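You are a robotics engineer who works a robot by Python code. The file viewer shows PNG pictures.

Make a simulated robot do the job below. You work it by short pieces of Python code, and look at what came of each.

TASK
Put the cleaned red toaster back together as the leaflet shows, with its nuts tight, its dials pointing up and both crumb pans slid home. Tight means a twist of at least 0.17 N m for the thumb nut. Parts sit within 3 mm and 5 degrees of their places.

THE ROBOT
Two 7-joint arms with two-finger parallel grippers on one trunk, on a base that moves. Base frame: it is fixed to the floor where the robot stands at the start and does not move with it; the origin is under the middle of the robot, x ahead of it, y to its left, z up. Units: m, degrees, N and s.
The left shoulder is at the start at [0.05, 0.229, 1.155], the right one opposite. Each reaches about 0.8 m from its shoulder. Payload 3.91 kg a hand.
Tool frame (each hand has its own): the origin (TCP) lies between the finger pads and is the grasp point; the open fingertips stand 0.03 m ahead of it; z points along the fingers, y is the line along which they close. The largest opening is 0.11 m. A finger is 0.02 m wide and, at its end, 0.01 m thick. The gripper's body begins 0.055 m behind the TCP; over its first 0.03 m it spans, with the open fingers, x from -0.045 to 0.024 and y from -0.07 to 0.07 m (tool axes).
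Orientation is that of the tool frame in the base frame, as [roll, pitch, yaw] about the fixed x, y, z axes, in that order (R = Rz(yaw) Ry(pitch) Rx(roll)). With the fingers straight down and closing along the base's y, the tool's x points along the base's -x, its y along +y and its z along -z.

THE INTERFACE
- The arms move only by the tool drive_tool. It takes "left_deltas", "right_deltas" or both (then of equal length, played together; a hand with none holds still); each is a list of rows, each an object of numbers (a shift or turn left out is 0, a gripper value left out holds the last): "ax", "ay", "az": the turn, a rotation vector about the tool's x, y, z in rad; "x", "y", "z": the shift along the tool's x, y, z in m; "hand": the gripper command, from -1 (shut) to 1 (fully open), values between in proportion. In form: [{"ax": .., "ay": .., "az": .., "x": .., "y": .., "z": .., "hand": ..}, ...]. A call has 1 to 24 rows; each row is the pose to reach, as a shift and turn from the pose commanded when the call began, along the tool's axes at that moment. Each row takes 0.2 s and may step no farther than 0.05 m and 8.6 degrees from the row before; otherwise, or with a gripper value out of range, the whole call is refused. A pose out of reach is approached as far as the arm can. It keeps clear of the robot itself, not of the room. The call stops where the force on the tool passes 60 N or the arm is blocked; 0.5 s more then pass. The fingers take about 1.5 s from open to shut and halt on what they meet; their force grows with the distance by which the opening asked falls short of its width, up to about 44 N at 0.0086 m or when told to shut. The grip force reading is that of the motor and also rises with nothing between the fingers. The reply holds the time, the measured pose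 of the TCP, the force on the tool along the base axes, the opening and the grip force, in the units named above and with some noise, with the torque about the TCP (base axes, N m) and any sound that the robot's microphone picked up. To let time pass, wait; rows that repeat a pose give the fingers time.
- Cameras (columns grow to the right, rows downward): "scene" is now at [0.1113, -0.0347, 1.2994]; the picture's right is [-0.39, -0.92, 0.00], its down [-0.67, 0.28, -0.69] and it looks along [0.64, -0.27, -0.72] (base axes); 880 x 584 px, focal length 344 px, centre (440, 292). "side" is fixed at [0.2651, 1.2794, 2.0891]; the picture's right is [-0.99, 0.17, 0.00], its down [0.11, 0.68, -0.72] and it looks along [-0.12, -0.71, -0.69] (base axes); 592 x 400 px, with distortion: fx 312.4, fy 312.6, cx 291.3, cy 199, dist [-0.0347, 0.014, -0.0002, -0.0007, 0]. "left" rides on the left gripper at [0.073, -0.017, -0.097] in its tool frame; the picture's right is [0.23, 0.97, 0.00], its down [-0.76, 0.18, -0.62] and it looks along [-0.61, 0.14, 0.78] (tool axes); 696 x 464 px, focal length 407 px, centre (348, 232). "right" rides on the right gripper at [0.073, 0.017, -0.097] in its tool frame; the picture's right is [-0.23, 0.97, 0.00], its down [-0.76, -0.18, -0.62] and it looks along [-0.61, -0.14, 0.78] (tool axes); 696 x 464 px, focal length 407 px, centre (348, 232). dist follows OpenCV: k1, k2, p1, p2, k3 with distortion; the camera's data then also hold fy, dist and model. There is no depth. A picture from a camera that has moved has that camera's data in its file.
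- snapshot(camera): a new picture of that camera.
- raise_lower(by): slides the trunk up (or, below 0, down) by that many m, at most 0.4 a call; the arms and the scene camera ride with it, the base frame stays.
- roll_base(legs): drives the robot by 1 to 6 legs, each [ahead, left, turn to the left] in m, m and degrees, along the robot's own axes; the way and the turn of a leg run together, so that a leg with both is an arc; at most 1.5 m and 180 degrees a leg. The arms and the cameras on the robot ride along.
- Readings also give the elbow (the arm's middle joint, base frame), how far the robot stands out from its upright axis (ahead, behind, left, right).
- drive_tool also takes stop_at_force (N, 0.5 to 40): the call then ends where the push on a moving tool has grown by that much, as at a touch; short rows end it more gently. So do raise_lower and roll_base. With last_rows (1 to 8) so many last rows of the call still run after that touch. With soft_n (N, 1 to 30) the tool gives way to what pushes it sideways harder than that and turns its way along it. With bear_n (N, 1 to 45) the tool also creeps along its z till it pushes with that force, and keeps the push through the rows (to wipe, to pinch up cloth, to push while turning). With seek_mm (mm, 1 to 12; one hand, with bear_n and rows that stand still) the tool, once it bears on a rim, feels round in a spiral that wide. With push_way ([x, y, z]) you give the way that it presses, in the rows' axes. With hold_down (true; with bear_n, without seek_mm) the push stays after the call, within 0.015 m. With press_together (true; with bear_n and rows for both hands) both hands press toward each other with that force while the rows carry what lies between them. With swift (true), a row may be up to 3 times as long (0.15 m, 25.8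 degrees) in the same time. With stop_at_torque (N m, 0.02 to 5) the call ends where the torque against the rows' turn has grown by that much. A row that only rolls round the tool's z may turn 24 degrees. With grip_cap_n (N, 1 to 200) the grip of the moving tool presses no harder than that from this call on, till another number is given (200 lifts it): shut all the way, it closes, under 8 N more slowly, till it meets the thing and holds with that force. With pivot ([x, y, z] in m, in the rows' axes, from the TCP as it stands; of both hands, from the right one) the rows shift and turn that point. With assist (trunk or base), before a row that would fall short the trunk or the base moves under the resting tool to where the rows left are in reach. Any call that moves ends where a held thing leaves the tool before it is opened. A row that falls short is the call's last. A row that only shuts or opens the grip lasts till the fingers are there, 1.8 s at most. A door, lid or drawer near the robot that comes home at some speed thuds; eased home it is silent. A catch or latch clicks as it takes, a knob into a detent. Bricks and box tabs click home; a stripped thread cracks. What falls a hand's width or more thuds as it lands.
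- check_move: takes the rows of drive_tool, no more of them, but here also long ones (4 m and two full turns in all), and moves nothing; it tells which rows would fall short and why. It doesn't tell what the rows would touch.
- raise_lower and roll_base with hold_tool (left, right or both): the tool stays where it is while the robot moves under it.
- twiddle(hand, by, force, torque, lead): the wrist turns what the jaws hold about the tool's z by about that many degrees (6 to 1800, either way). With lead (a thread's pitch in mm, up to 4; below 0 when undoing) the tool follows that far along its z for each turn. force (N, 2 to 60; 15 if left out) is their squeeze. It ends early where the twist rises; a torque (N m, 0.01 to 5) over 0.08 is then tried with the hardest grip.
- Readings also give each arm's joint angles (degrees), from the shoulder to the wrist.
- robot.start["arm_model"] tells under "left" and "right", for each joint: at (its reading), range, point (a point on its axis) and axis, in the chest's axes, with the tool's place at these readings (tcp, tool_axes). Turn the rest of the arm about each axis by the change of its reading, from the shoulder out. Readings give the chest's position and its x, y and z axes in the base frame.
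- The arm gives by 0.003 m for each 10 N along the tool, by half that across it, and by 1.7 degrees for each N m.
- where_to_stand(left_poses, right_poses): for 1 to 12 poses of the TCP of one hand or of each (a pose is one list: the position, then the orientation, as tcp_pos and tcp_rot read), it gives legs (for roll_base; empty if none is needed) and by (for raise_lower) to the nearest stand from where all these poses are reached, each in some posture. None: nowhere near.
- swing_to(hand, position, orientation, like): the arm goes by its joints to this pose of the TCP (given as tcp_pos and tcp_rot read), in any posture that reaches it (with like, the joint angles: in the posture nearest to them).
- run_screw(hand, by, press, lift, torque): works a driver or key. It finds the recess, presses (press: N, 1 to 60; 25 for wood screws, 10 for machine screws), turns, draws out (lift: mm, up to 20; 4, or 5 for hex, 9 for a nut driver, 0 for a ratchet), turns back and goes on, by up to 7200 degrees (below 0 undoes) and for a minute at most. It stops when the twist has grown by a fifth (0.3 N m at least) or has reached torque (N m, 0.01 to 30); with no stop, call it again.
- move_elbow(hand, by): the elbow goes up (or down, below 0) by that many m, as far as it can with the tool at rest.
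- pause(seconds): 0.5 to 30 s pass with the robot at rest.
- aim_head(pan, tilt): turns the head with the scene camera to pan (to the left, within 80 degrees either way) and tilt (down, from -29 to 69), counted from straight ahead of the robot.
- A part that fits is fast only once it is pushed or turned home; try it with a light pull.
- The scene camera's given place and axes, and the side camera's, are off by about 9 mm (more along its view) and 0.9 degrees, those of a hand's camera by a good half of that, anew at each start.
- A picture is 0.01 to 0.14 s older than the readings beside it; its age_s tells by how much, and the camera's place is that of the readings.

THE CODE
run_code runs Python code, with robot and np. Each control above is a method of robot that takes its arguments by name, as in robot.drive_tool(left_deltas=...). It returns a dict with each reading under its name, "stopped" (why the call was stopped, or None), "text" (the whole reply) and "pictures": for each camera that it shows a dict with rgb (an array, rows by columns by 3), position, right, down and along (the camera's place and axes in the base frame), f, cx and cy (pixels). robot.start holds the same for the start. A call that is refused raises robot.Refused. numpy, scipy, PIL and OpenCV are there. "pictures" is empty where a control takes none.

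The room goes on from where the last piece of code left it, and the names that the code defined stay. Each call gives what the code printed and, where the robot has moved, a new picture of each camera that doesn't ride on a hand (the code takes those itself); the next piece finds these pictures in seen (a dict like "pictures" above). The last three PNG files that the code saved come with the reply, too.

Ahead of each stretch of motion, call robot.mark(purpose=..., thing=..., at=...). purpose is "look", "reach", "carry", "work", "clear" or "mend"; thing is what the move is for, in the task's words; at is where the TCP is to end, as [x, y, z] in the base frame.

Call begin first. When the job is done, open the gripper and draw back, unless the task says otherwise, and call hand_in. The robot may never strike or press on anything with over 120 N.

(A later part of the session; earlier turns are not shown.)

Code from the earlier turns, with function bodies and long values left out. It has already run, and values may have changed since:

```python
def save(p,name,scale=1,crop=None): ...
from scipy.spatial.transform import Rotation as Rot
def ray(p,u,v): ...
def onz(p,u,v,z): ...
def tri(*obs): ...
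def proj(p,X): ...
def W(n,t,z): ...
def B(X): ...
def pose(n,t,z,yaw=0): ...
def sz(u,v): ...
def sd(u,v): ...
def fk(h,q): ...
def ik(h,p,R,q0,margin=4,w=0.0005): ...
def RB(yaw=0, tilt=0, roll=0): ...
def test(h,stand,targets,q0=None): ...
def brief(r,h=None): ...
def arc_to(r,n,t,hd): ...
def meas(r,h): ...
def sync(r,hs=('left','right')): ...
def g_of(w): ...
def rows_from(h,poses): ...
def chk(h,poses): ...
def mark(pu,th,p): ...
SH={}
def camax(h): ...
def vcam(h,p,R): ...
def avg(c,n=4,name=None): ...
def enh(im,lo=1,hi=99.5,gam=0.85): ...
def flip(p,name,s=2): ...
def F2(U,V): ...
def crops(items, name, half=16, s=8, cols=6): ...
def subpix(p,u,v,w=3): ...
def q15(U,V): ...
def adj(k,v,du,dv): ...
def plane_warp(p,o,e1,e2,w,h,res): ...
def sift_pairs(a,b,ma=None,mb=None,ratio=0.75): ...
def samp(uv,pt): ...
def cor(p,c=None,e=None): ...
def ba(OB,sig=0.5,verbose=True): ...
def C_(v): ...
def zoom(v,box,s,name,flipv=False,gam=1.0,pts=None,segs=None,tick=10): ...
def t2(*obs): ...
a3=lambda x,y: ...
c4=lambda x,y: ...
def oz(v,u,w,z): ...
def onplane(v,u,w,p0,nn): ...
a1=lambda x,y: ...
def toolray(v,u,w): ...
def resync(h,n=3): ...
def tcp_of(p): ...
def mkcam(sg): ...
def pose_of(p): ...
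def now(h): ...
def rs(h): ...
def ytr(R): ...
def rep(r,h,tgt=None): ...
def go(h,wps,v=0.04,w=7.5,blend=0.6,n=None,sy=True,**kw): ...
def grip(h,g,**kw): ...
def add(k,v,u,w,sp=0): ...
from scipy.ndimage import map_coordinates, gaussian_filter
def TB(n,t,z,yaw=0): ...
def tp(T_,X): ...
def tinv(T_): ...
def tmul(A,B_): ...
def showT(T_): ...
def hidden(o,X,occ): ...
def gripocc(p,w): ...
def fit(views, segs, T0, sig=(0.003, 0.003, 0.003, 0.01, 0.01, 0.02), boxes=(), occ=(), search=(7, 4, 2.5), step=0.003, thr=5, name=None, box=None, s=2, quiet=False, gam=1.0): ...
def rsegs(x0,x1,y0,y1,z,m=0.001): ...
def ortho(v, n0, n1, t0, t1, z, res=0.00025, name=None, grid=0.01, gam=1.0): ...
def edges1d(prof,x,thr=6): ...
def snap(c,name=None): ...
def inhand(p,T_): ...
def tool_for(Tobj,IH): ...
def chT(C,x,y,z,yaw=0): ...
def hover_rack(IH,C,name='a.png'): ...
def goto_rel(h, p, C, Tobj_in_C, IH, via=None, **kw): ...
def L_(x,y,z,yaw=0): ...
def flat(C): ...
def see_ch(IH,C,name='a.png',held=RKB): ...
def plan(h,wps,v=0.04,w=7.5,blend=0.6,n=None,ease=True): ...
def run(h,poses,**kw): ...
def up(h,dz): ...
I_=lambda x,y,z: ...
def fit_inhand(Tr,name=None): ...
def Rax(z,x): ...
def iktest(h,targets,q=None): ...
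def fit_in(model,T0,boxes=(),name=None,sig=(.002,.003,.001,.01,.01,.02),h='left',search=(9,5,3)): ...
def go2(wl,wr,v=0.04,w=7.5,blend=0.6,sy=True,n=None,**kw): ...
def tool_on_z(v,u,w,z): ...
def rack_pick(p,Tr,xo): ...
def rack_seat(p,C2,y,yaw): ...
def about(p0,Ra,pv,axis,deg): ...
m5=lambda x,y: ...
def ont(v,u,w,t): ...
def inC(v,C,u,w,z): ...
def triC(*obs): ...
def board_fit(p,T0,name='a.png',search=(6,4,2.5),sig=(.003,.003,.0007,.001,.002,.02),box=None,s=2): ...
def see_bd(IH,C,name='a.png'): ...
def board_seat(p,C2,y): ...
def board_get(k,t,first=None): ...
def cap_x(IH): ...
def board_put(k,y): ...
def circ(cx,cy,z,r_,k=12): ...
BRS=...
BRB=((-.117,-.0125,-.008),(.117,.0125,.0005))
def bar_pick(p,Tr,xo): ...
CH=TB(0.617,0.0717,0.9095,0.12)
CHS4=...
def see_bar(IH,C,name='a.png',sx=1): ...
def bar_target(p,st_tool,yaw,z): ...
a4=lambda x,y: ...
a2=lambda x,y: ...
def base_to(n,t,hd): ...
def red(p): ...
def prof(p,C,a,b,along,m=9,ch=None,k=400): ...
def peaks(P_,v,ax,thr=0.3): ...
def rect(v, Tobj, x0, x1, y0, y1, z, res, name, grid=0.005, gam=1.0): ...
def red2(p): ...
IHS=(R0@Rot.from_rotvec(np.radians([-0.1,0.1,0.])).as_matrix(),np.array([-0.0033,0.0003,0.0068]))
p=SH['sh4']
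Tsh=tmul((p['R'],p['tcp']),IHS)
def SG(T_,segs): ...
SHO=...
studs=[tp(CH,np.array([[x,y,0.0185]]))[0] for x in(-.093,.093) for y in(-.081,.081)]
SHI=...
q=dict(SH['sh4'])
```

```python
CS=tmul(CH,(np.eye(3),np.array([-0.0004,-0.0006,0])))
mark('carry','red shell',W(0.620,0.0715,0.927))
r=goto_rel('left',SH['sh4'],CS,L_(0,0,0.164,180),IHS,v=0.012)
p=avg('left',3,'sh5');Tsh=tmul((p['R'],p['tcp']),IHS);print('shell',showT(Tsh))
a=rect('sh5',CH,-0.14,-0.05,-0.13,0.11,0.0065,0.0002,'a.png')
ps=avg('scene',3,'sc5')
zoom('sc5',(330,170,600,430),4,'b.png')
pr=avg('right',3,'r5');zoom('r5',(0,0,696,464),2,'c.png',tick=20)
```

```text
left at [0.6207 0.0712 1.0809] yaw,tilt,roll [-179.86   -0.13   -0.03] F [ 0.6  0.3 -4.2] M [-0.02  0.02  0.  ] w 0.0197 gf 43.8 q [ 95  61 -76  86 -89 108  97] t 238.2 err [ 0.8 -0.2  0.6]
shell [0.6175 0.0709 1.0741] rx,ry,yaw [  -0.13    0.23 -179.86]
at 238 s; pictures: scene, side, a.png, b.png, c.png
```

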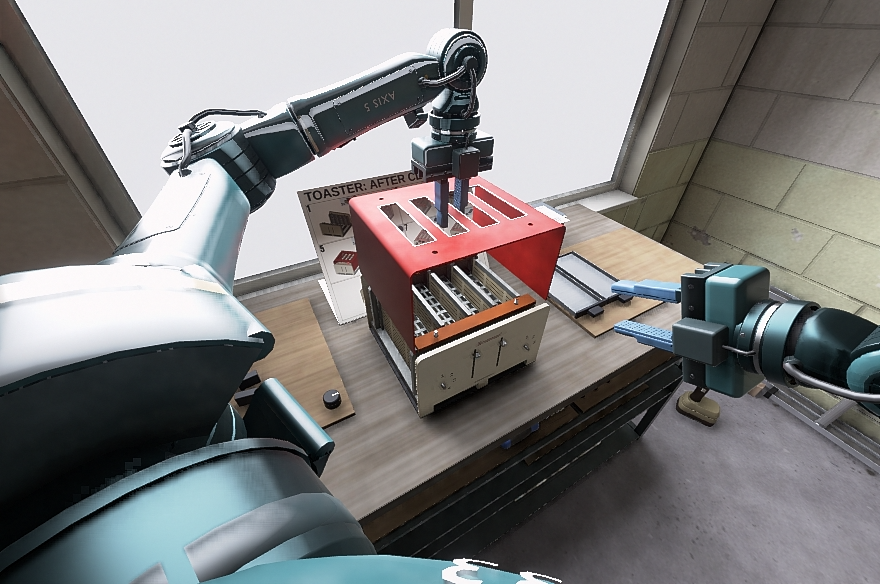

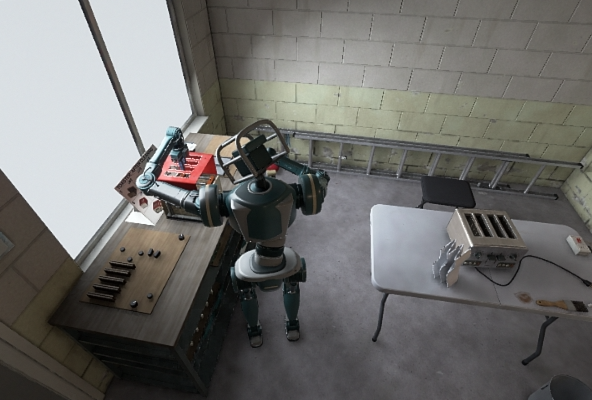

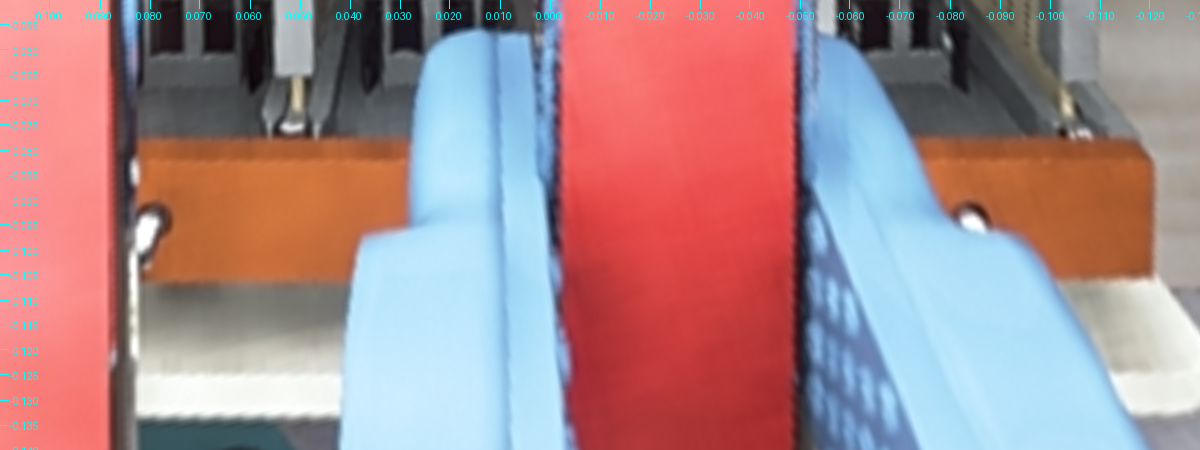

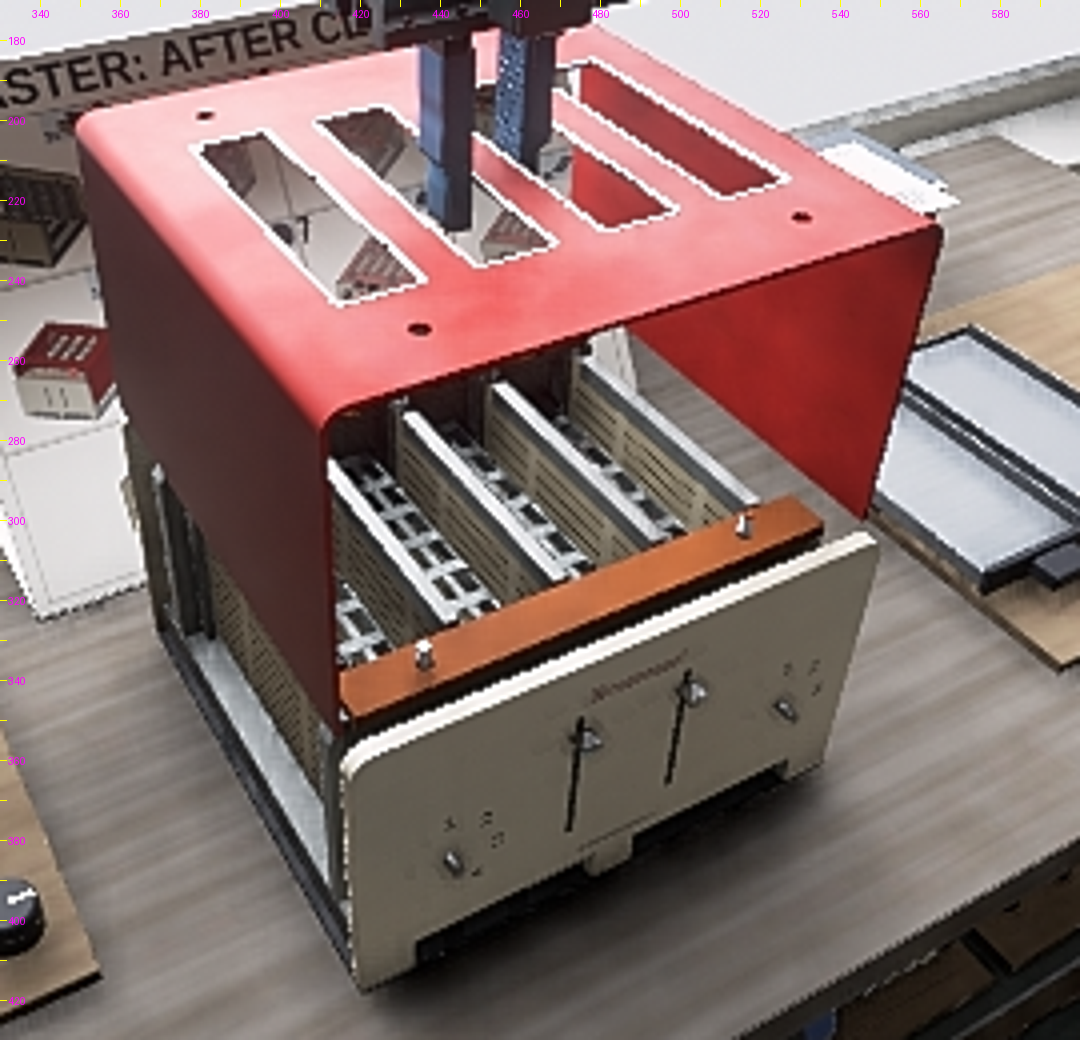

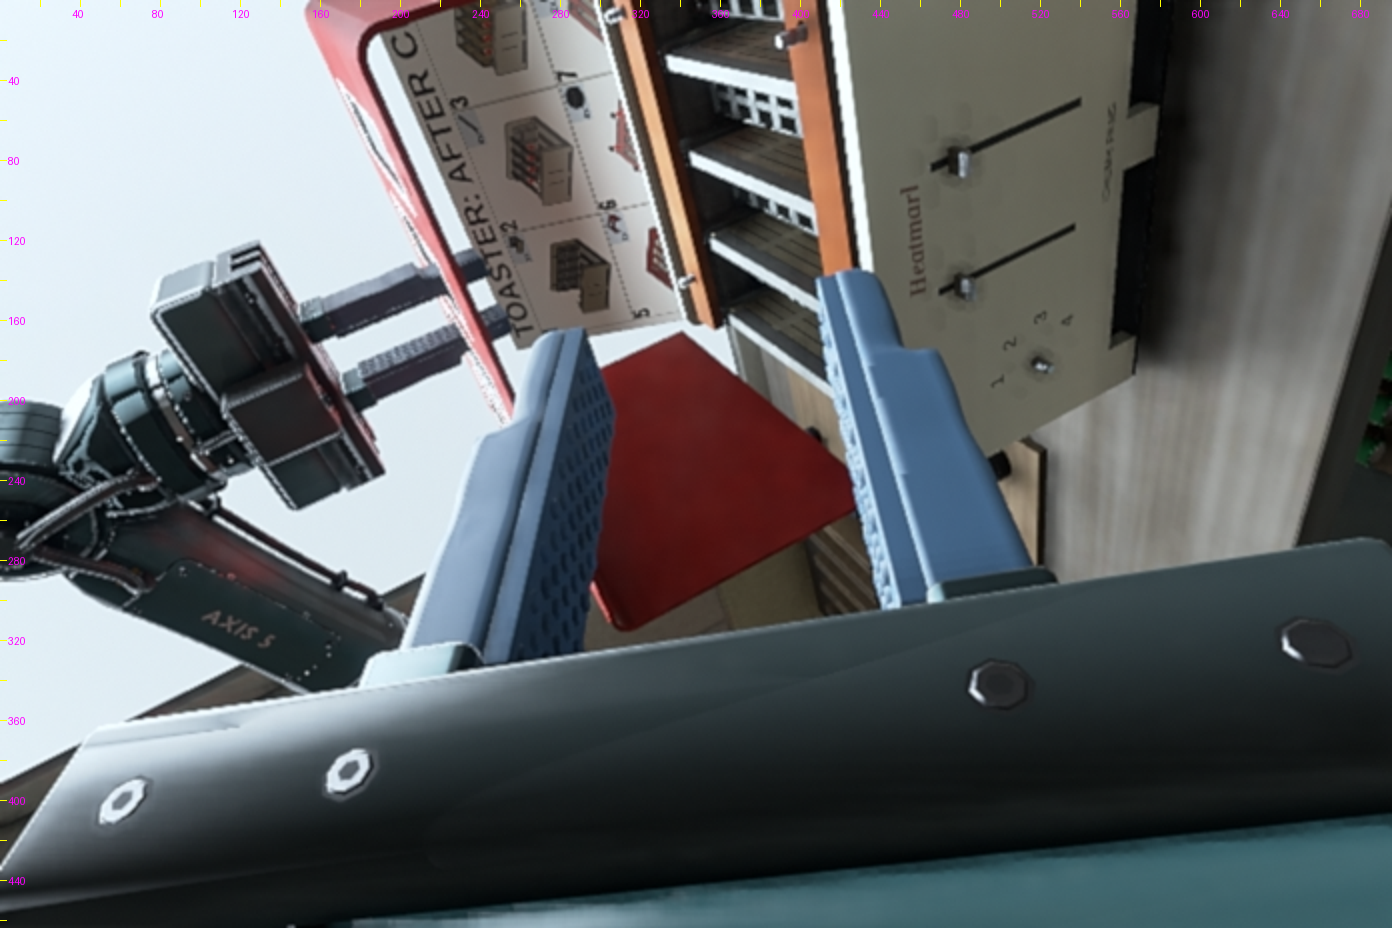

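```python
CS=tmul(CH,(np.eye(3),np.array([0.0,-0.001,0])))
r=goto_rel('left',SH['sh5'],CS,L_(0,0,0.028,180),IHS,via=[L_(0,0,0.158,180)],v=0.011,stop_at_force=3)
p=avg('left',3,'sh6');Tsh=tmul((p['R'],p['tcp']),IHS);print('shell',showT(Tsh))
zoom('sh6',(0,0,696,464),2,'a.png',segs=SG(CH,CHS4[:10]),tick=20)
ps=avg('scene',3,'sc6')
zoom('sc6',(330,170,600,430),4,'b.png')
```

```text
left at [0.6197 0.0718 0.9443] yaw,tilt,roll [-179.88    0.09    0.34] F [-0.2 -1.  -3.6] M [ 0.06 -0.01 -0.01] w 0.0197 gf 43.8 q [ 79  64 -80  90 -95  90  97] t 244.5 err [-0.7  0.7  0. ]
shell [0.6163 0.0714 0.9375] rx,ry,yaw [   0.24    0.01 -179.88]
at 245 s; pictures: scene, side, a.png, b.png
```

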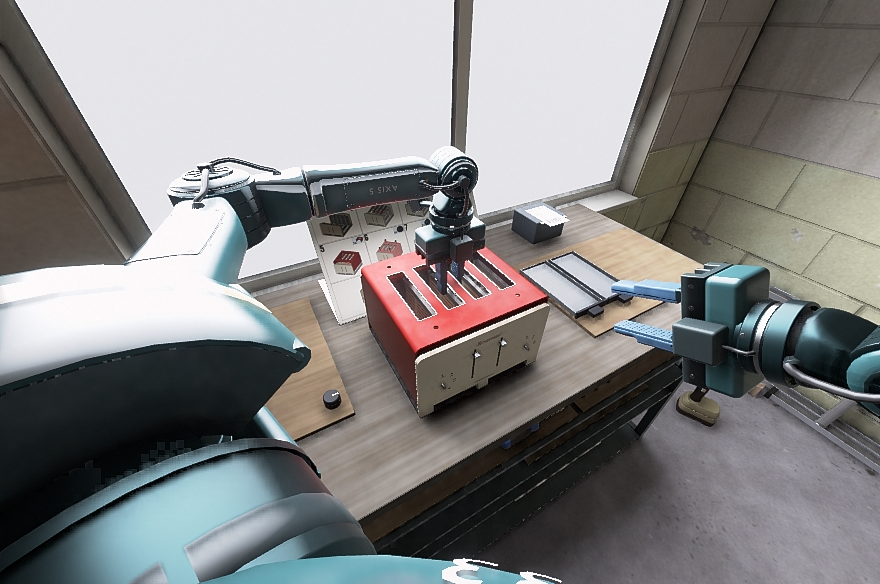

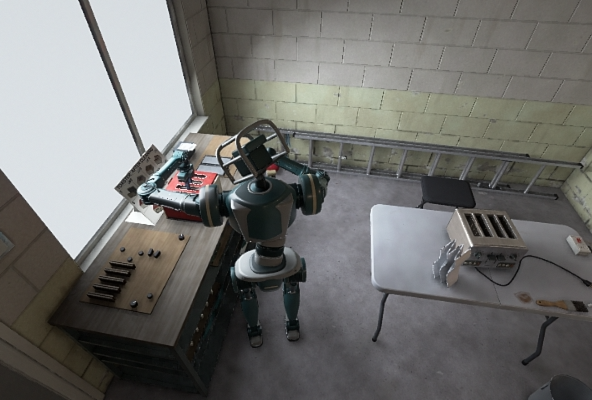

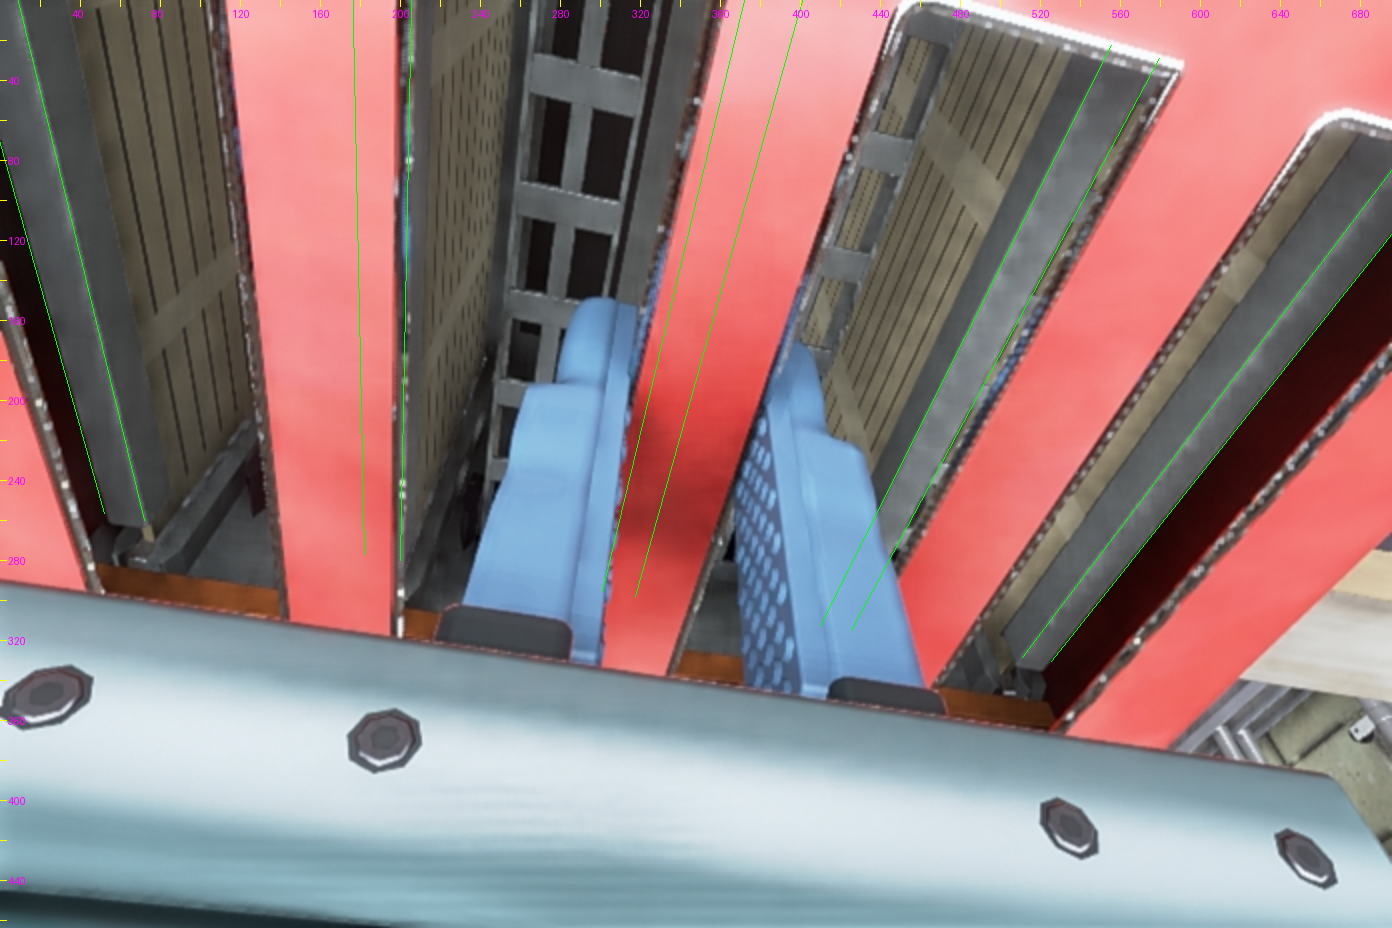

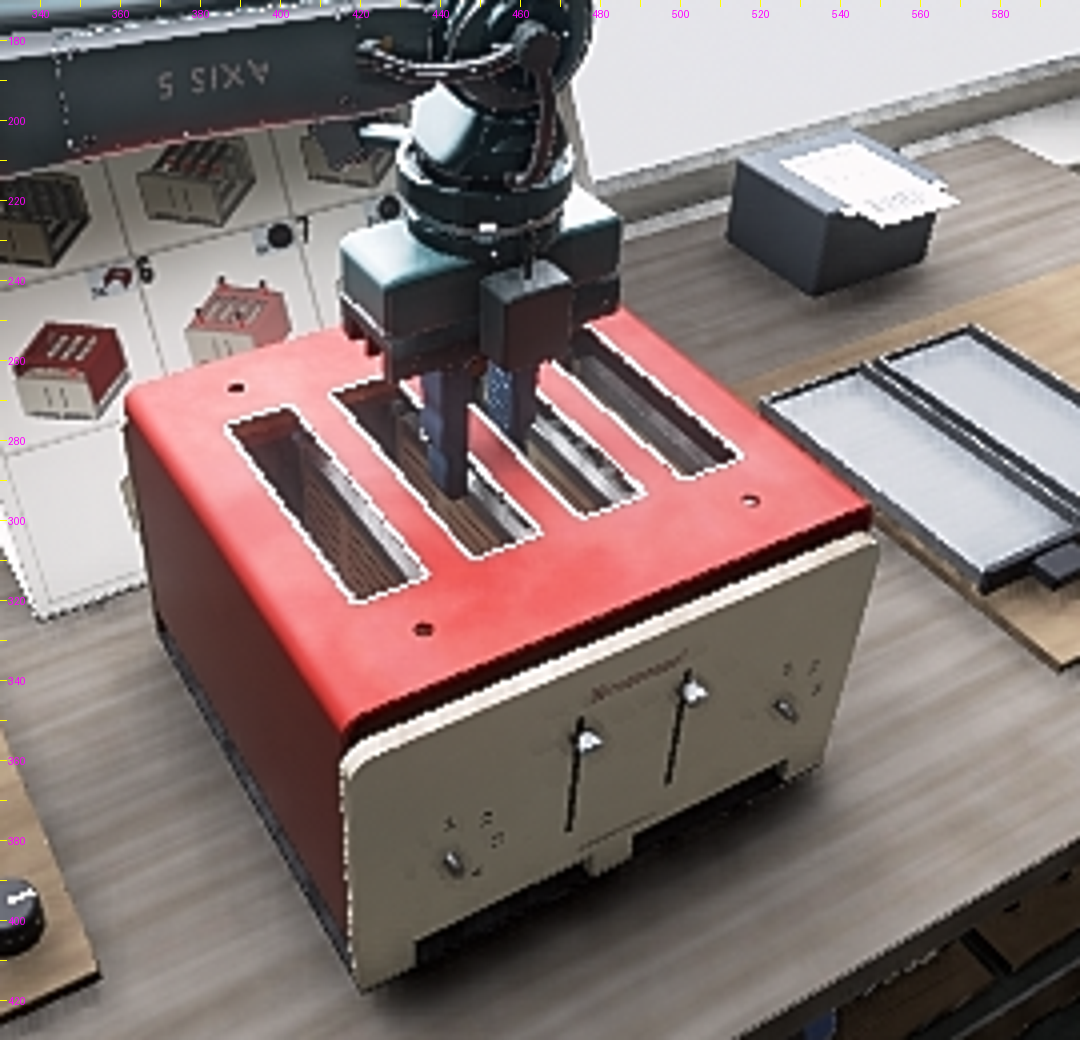

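```python
CS=tmul(CH,(np.eye(3),np.array([-0.0003,0.0,0])))
r=goto_rel('left',SH['sh6'],CS,L_(0,0,0.007,180),IHS,v=0.003,stop_at_force=7)
p=avg('left',3,'sh7');Tsh=tmul((p['R'],p['tcp']),IHS);print('shell',showT(Tsh))
zoom('sh7',(0,0,696,464),2,'a.png',segs=SG(CH,CHS4[:10]),tick=20)
ps=avg('scene',3,'sc7')
zoom('sc7',(330,170,600,430),4,'b.png')
```

```text
left at [0.6202 0.0707 0.9282] yaw,tilt,roll [-179.78    0.01    0.18] F [-0.1  1.   0.7] M [0.12 0.02 0.06] w 0.0197 gf 43.7 q [ 78  63 -81  89 -96  88  97] t 246.4 err [ 0.2 -1.4  4.9]
shell [0.6169 0.0703 0.9214] rx,ry,yaw [   0.08    0.09 -179.78]
at 246 s; pictures: scene, side, a.png, b.png
```

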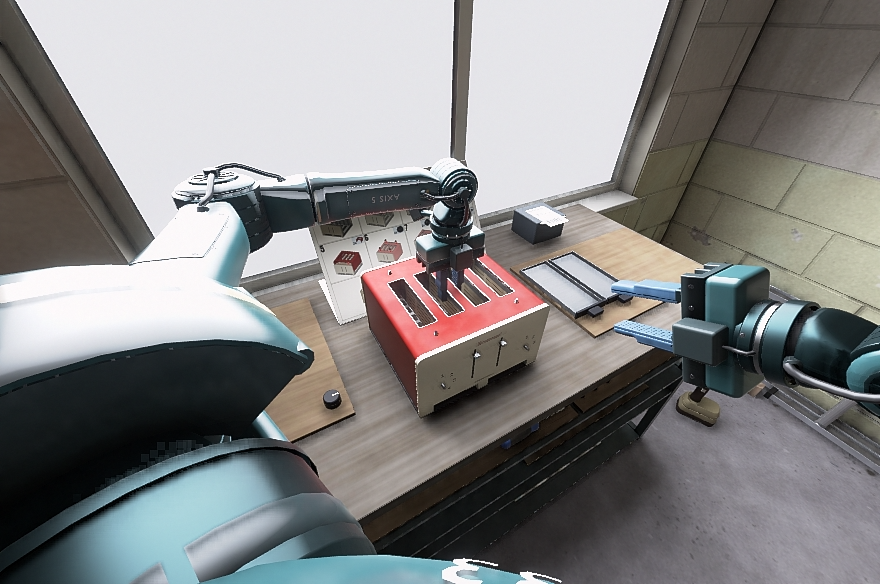

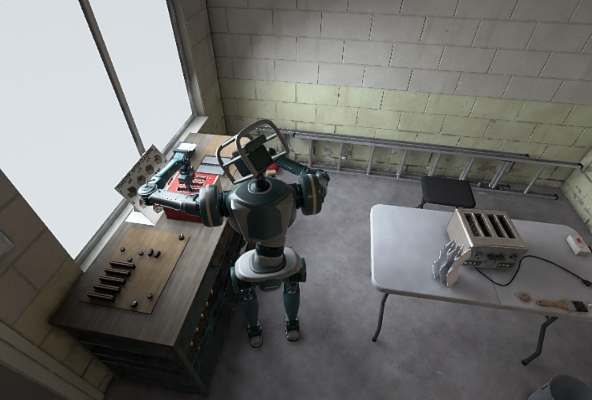

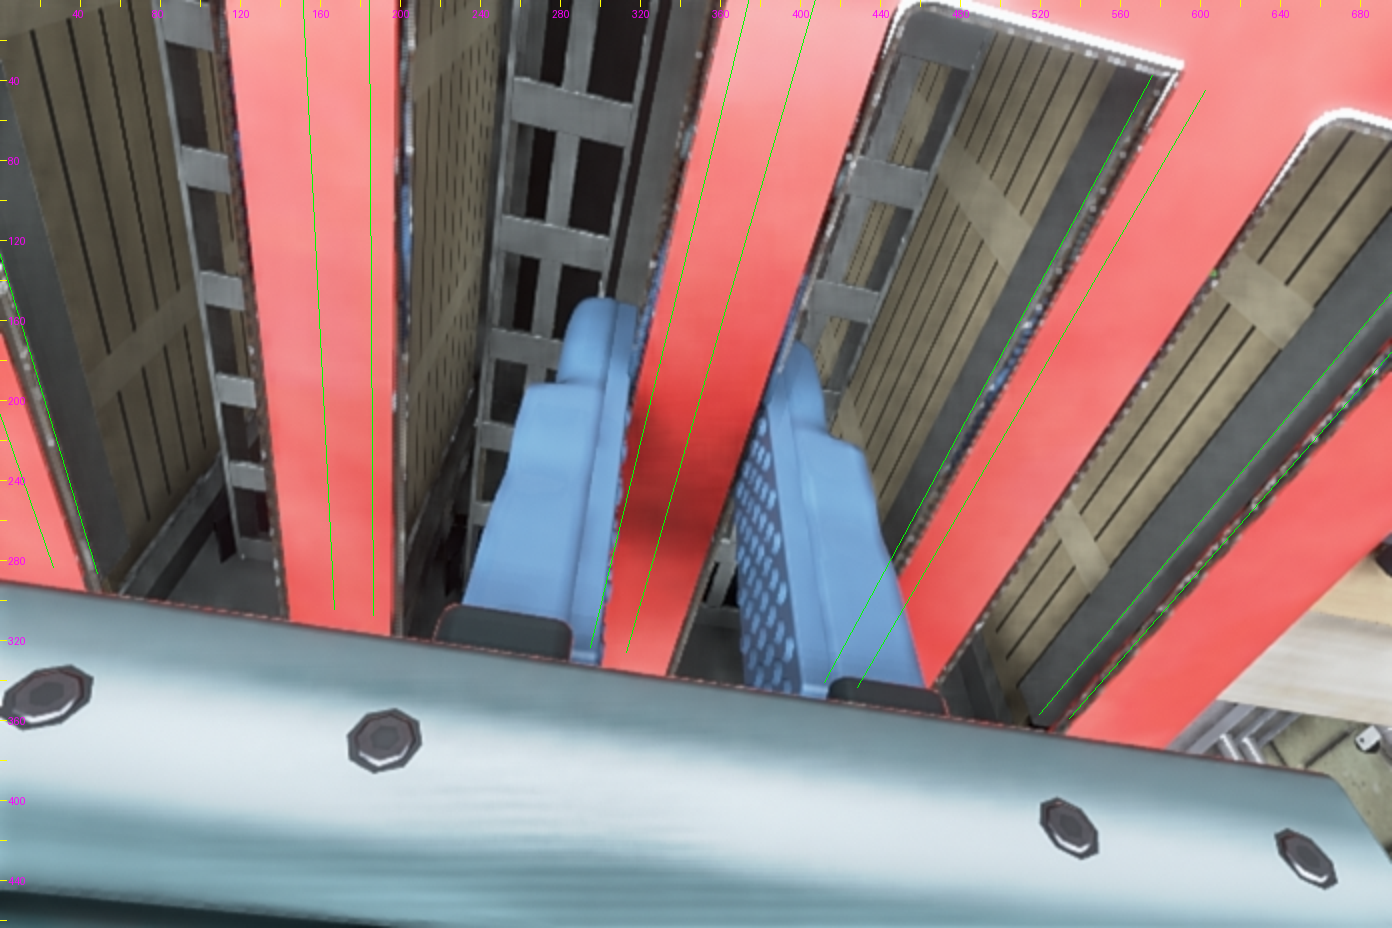

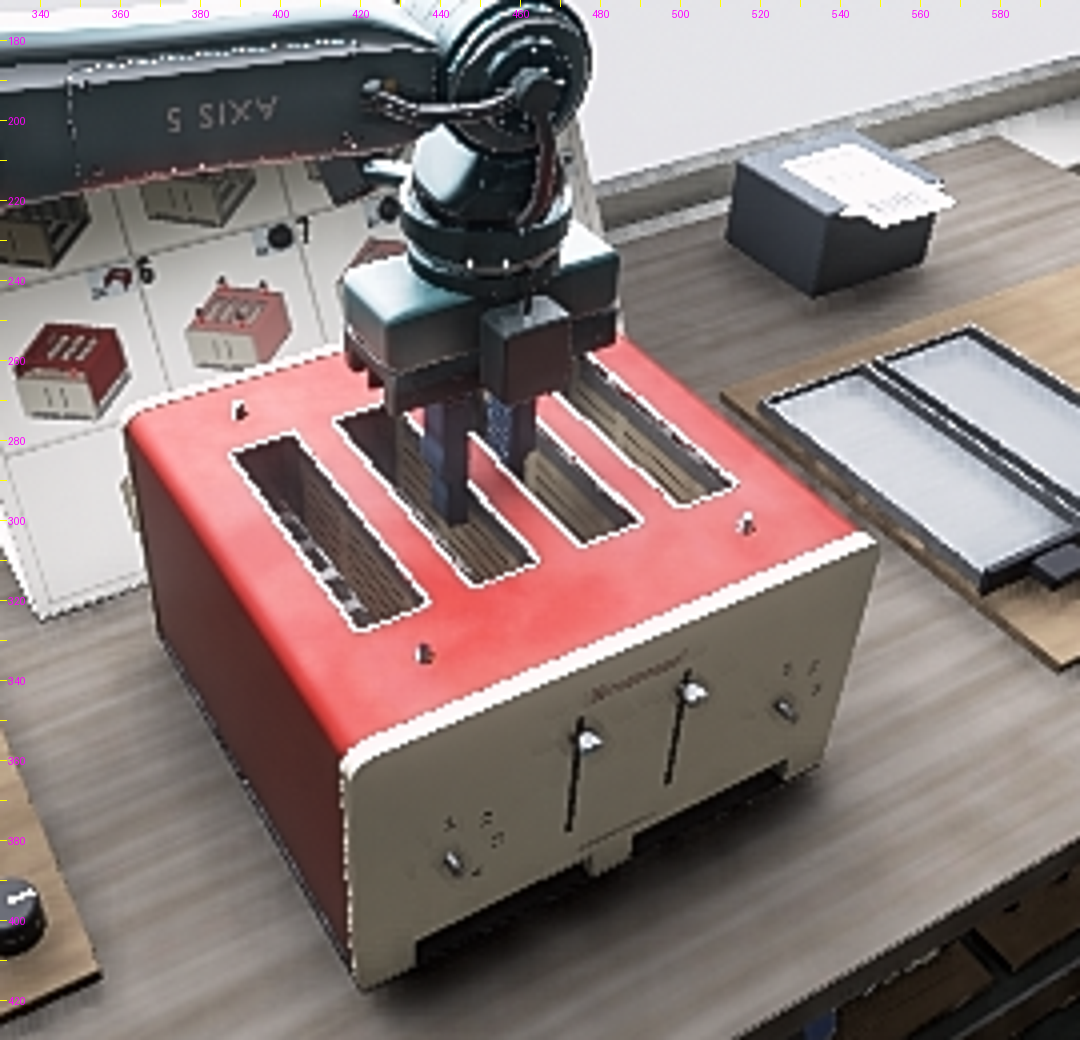

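```python
print(list(SH.keys()))
NUT=[(0.760,0.462),(0.795,0.508),(0.868,0.457),(0.60,0.69)]
for k,p in SH.items():
    try:
        c=C_(p);out=[]
        for i,(n,t) in enumerate(NUT+[(0.712,0.455),(0.596,0.325),(0.63,0.75)]):
            X=W(n,t,0.78);u=proj(c,X);H_,W_=p['rgb'].shape[:2]
            d=(X-c['position'])@c['along']
            if d>0 and 10<u[0]<W_-10 and 10<u[1]<(H_-10 if W_>700 else 300): out.append((i,int(u[0]),int(u[1]),round(float(d),2)))
        if out: print(k,W_,out)
    except Exception as e: pass
```

```text
['s2', 's3', 'l1', 'l2', 's4', 'l3', 'l4', 's0', 'r0', 'l5', 'l6', 'l7', 'h', 'g', 'm1', 'hl', 'hr', 'hr2', 'bv1', 'bv2', 'sb', 'br1', 'br2', 's5', 'top1', 'sh1', 's6', 'sh2', 'sh3', 'sc3', 'g0', 'sh4', 'sc4', 'r4', 'sh5', 'sc5', 'r5', 'sh6', 'sc6', 'sh7', 'sc7']
s3 880 [(0, 241, 361, 0.67), (1, 214, 357, 0.68), (2, 239, 325, 0.75), (3, 72, 502, 0.48), (4, 247, 377, 0.64), (5, 333, 396, 0.61), (6, 22, 504, 0.48)]
l1 696 [(5, 389, 17, 0.37)]
s4 880 [(0, 241, 361, 0.67), (1, 214, 358, 0.68), (2, 239, 326, 0.75), (3, 73, 502, 0.48), (4, 248, 377, 0.64), (5, 334, 396, 0.61), (6, 23, 504, 0.48)]
l4 696 [(5, 582, 186, 0.4)]
s0 880 [(0, 226, 259, 0.8), (1, 212, 250, 0.82), (2, 244, 231, 0.88), (3, 78, 316, 0.68), (4, 222, 273, 0.77), (5, 266, 309, 0.69), (6, 57, 305, 0.7)]
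r0 696 [(5, 579, 242, 0.55)]
l5 696 [(0, 571, 163, 0.24), (1, 603, 222, 0.27), (2, 485, 285, 0.31), (4, 609, 81, 0.22)]
m1 696 [(0, 478, 176, 0.32), (1, 511, 221, 0.35), (2, 425, 271, 0.39), (4, 497, 118, 0.29)]
hl 696 [(0, 663, 254, 0.46), (1, 676, 282, 0.49), (5, 657, 83, 0.34)]
hr 696 [(0, 98, 268, 0.55), (1, 81, 257, 0.59), (2, 133, 220, 0.64), (4, 84, 294, 0.52)]
hr2 696 [(1, 60, 288, 0.54), (2, 118, 246, 0.59)]
bv1 696 [(0, 480, 273, 0.21), (1, 594, 216, 0.19), (4, 387, 267, 0.21)]
bv2 696 [(0, 448, 170, 0.29), (1, 401, 109, 0.26), (3, 131, 275, 0.35), (4, 433, 224, 0.32), (6, 49, 236, 0.33)]
sb 880 [(0, 242, 363, 0.68), (1, 216, 360, 0.68), (2, 240, 328, 0.75), (3, 76, 504, 0.48), (4, 249, 379, 0.65), (5, 334, 398, 0.62), (6, 26, 506, 0.48)]
br1 696 [(0, 108, 167, 0.16), (4, 136, 258, 0.19)]
s5 880 [(0, 242, 362, 0.68), (1, 215, 359, 0.68), (2, 240, 327, 0.75), (3, 74, 503, 0.48), (4, 248, 379, 0.65), (5, 334, 397, 0.62), (6, 25, 505, 0.48)]
sc4 880 [(0, 238, 364, 0.68), (1, 211, 360, 0.68), (2, 236, 328, 0.75), (3, 70, 506, 0.48), (4, 245, 380, 0.65), (5, 330, 398, 0.62), (6, 20, 508, 0.48)]
r4 696 [(0, 433, 246, 0.8), (1, 425, 254, 0.85), (2, 403, 219, 0.88), (4, 448, 256, 0.76), (5, 489, 232, 0.59)]
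sc5 880 [(0, 239, 364, 0.68), (1, 212, 360, 0.68), (2, 237, 328, 0.75), (3, 70, 506, 0.48), (4, 245, 380, 0.65), (5, 331, 398, 0.62), (6, 20, 508, 0.48)]
r5 696 [(0, 433, 246, 0.8), (1, 425, 254, 0.85), (2, 403, 219, 0.88), (4, 448, 256, 0.75), (5, 490, 232, 0.59)]
sc6 880 [(0, 239, 364, 0.68), (1, 212, 360, 0.68), (2, 237, 328, 0.75), (3, 70, 506, 0.48), (4, 245, 380, 0.65), (5, 331, 398, 0.62), (6, 20, 508, 0.48)]
sc7 880 [(0, 239, 364, 0.68), (1, 212, 360, 0.68), (2, 237, 328, 0.75), (3, 71, 506, 0.48), (4, 245, 380, 0.65), (5, 331, 398, 0.62), (6, 21, 508, 0.48)]
at 246 s; pictures: none, as the robot has not moved
```

```python
zoom('bv1',(340,160,696,330),4,'a.png',gam=0.7)
zoom('bv2',(0,60,520,320),2.7,'b.png',gam=0.7,tick=20)
zoom('br1',(0,60,260,300),4,'c.png',gam=0.7)
```

```text
at 246 s; pictures: a.png, b.png, c.png
```

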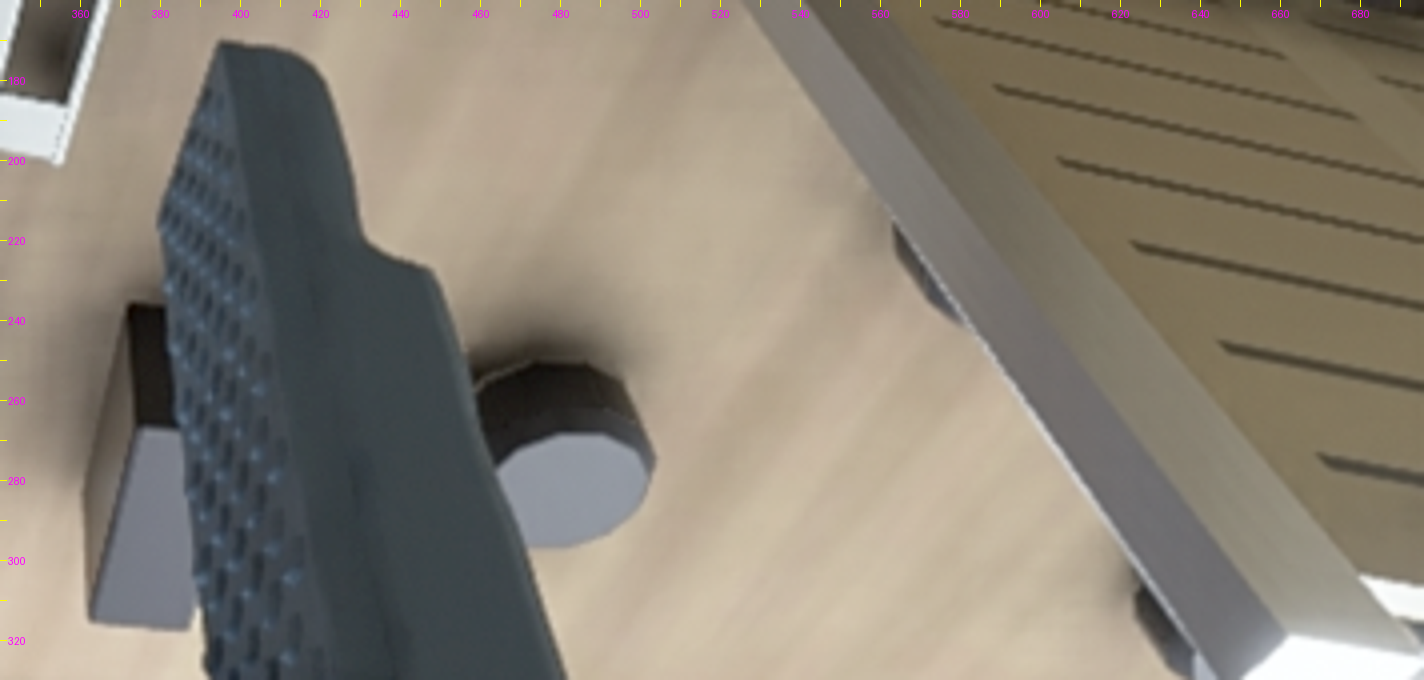

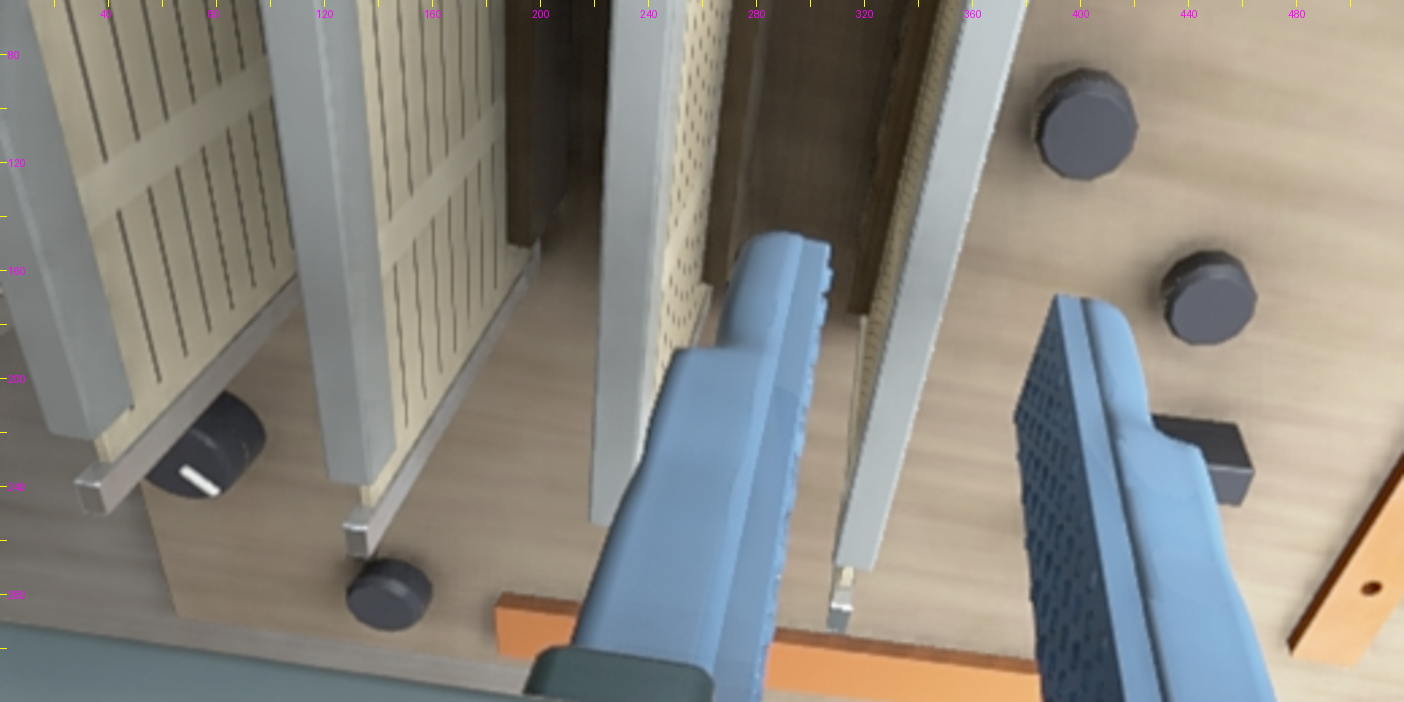

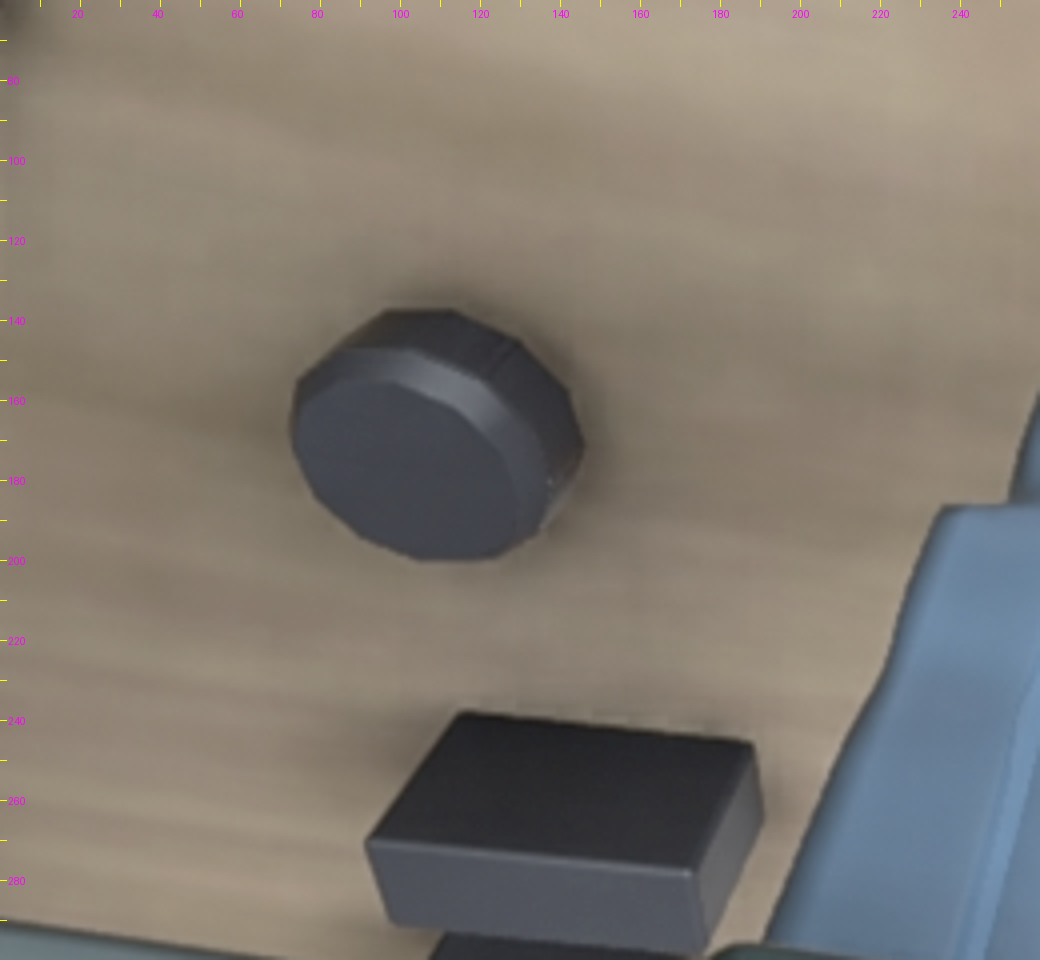

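```python
def cfit(P):
    P=np.array(P)[:,:2];A=np.c_[2*P,np.ones(len(P))];s=np.linalg.lstsq(A,(P**2).sum(1),rcond=None)[0];return s[:2],np.sqrt(s[2]+s[0]**2+s[1]**2)
cv=lambda L:[(x/4,60+y/4) for x,y in L]
bot=cv([(385,312),(455,310),(520,340),(568,390),(585,447)]);sho=cv([(345,350),(410,347),(478,378),(527,432),(546,490)]);top=cv([(330,385),(395,380),(455,405),(500,455),(517,510),(420,560),(360,537),(315,493),(292,440)])
print(oz('br1',*bot[0],0.769))
for nm,L,zs in [('bot',bot,[0.769]),('sho',sho,[0.777,0.779,0.781]),('top',top,[0.780,0.782,0.784,0.786])]:
    for z in zs:
        P=[oz('br1',u,v,z) for u,v in L];print(nm,z,cfit(P),np.linalg.norm(np.diff(np.array(P)[:5],axis=0),axis=1),np.round(P[2],4))
```

```text
[0.7655 0.4708 0.769 ]
bot 0.769 (array([0.755 , 0.4643]), np.float64(0.012351970455978068)) [0.0072 0.0064 0.0065 0.0068] [0.7655 0.4577 0.769 ]
sho 0.777 (array([0.7549, 0.465 ]), np.float64(0.012024837607656894)) [0.0065 0.0065 0.0067 0.0068] [0.765  0.4585 0.777 ]
sho 0.779 (array([0.7563, 0.4639]), np.float64(0.011860511153230733)) [0.0064 0.0064 0.0066 0.0067] [0.7663 0.4575 0.779 ]
sho 0.781 (array([0.7577, 0.4629]), np.float64(0.011696184698789944)) [0.0063 0.0063 0.0065 0.0066] [0.7676 0.4566 0.781 ]
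top 0.78 (array([0.7541, 0.4652]), np.float64(0.010692524636332591)) [0.0066 0.0056 0.0062 0.0065] [0.7634 0.4596 0.78  ]
top 0.782 (array([0.7555, 0.4641]), np.float64(0.010543347122368735)) [0.0065 0.0055 0.0061 0.0064] [0.7647 0.4586 0.782 ]
top 0.784 (array([0.757, 0.463]), np.float64(0.010394169608414033)) [0.0064 0.0054 0.006  0.0063] [0.766  0.4576 0.784 ]
top 0.786 (array([0.7585, 0.462 ]), np.float64(0.010244992094420122)) [0.0063 0.0054 0.0059 0.0062] [0.7674 0.4566 0.786 ]
at 246 s; pictures: none, as the robot has not moved
```

```python
from scipy.spatial import ConvexHull
def nutV():
    V=[]
    for R_,z in[(0.0105,0),(0.0122,-0.004),(0.0122,-0.0125)]:
        V+=[(R_*np.cos(a),R_*np.sin(a),z) for a in np.radians(np.arange(12)*30+15)]
    return np.array(V)
NV=nutV()
def hullsegs(p,T_,V):
    uv=proj(C_(p),tp(T_,V));hv=ConvexHull(uv).vertices
    return [(V[a],V[b]) for a,b in zip(hv,np.roll(hv,-1))]
def fithull(p,T0,V,sig=(.005,.005,.0002,.001,.001,.3),name=None,yaws=(0,),search=(12,6,3),half=45,**kw):
    best=None
    for y in yaws:
        T_=(T0[0]@Rot.from_euler('z',y,degrees=True).as_matrix(),T0[1])
        T_=fit(p,hullsegs(p,T_,V),T_,sig=sig,step=0.001,search=search,quiet=True,thr=8,**kw)
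        T_=fit(p,hullsegs(p,T_,V),T_,sig=sig,step=0.001,search=(3,2),quiet=True,thr=8,**kw)
        # score: mean gradient along hull
        g=gaussian_filter(np.sqrt(p['rgb'].astype(float).mean(2)),0.7);gy,gx=np.gradient(g);G=np.hypot(gx,gy)
        P=np.array([a+f*(b-a) for a,b in hullsegs(p,T_,V) for f in np.linspace(0,1,6)[:-1]]);uv=proj(C_(p),tp(T_,P))-.5
        s=np.mean(map_coordinates(G,[uv[:,1],uv[:,0]],order=1))
        if best is None or s>best[0]: best=(s,T_)
    T_=best[1];print('hull',showT(T_),round(best[0],2))
    if name:
        u,v=proj(C_(p),T_[1]).astype(int);zoom(p,(u-half,v-half,u+half,v+half),400/half,name,segs=SG(T_,hullsegs(p,T_,V)),gam=0.7)
    return T_
mark('clear','red shell',W(0.62,0.071,0.985))
r=grip('left',g_of(0.036))
p0,Ra=now('left')
r=go('left',[(p0+[0,0,0.045],None)],v=0.02,stop_at_force=5) if False else None
mark('reach','thumb nut',W(0.755,0.464,0.80))
wps=[(p0+[0,0,0.05],None),(W(0.64,0.13,1.0),None),(W(0.71,0.32,0.97),None),(W(0.755,0.464,0.87),RB(180)),(W(0.755,0.464,0.84),None)]
rs('left');poses=plan('left',wps,v=0.035);print(chk('left',poses)['text'])
r=run('left',poses)
p=avg('left',3,'n1');zoom('n1',(0,0,696,464),2,'a.png',tick=20,gam=0.8)
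Tn=fithull(p,TB(0.755,0.464,0.7815),NV,name='b.png',yaws=(0,10,20))
```

```text
left at [0.6197 0.0723 0.9267] yaw,tilt,roll [-179.78    0.09    0.21] F [ 0.3 -0.6  0.7] M [0.01 0.   0.03] w 0.0358 gf 0.1 q [ 77  64 -81  90 -96  88  97] t 248.4 
check: every row is in reach
every row is in reach
left at [0.756  0.4633 0.8366] yaw,tilt,roll [-179.88    0.35   -0.19] F [-0.9  0.3 -0.6] M [ 0.01 -0.01 -0.01] w 0.0358 gf 0.0 q [  77  116 -110   93  -85   59   46] t 252.4 err [ 1.  -0.7 -3.4]
hull [0.7572 0.4607 0.7819] rx,ry,yaw [-0.   -0.   17.08] 0.86
at 252 s; pictures: scene, side, a.png, b.png
```

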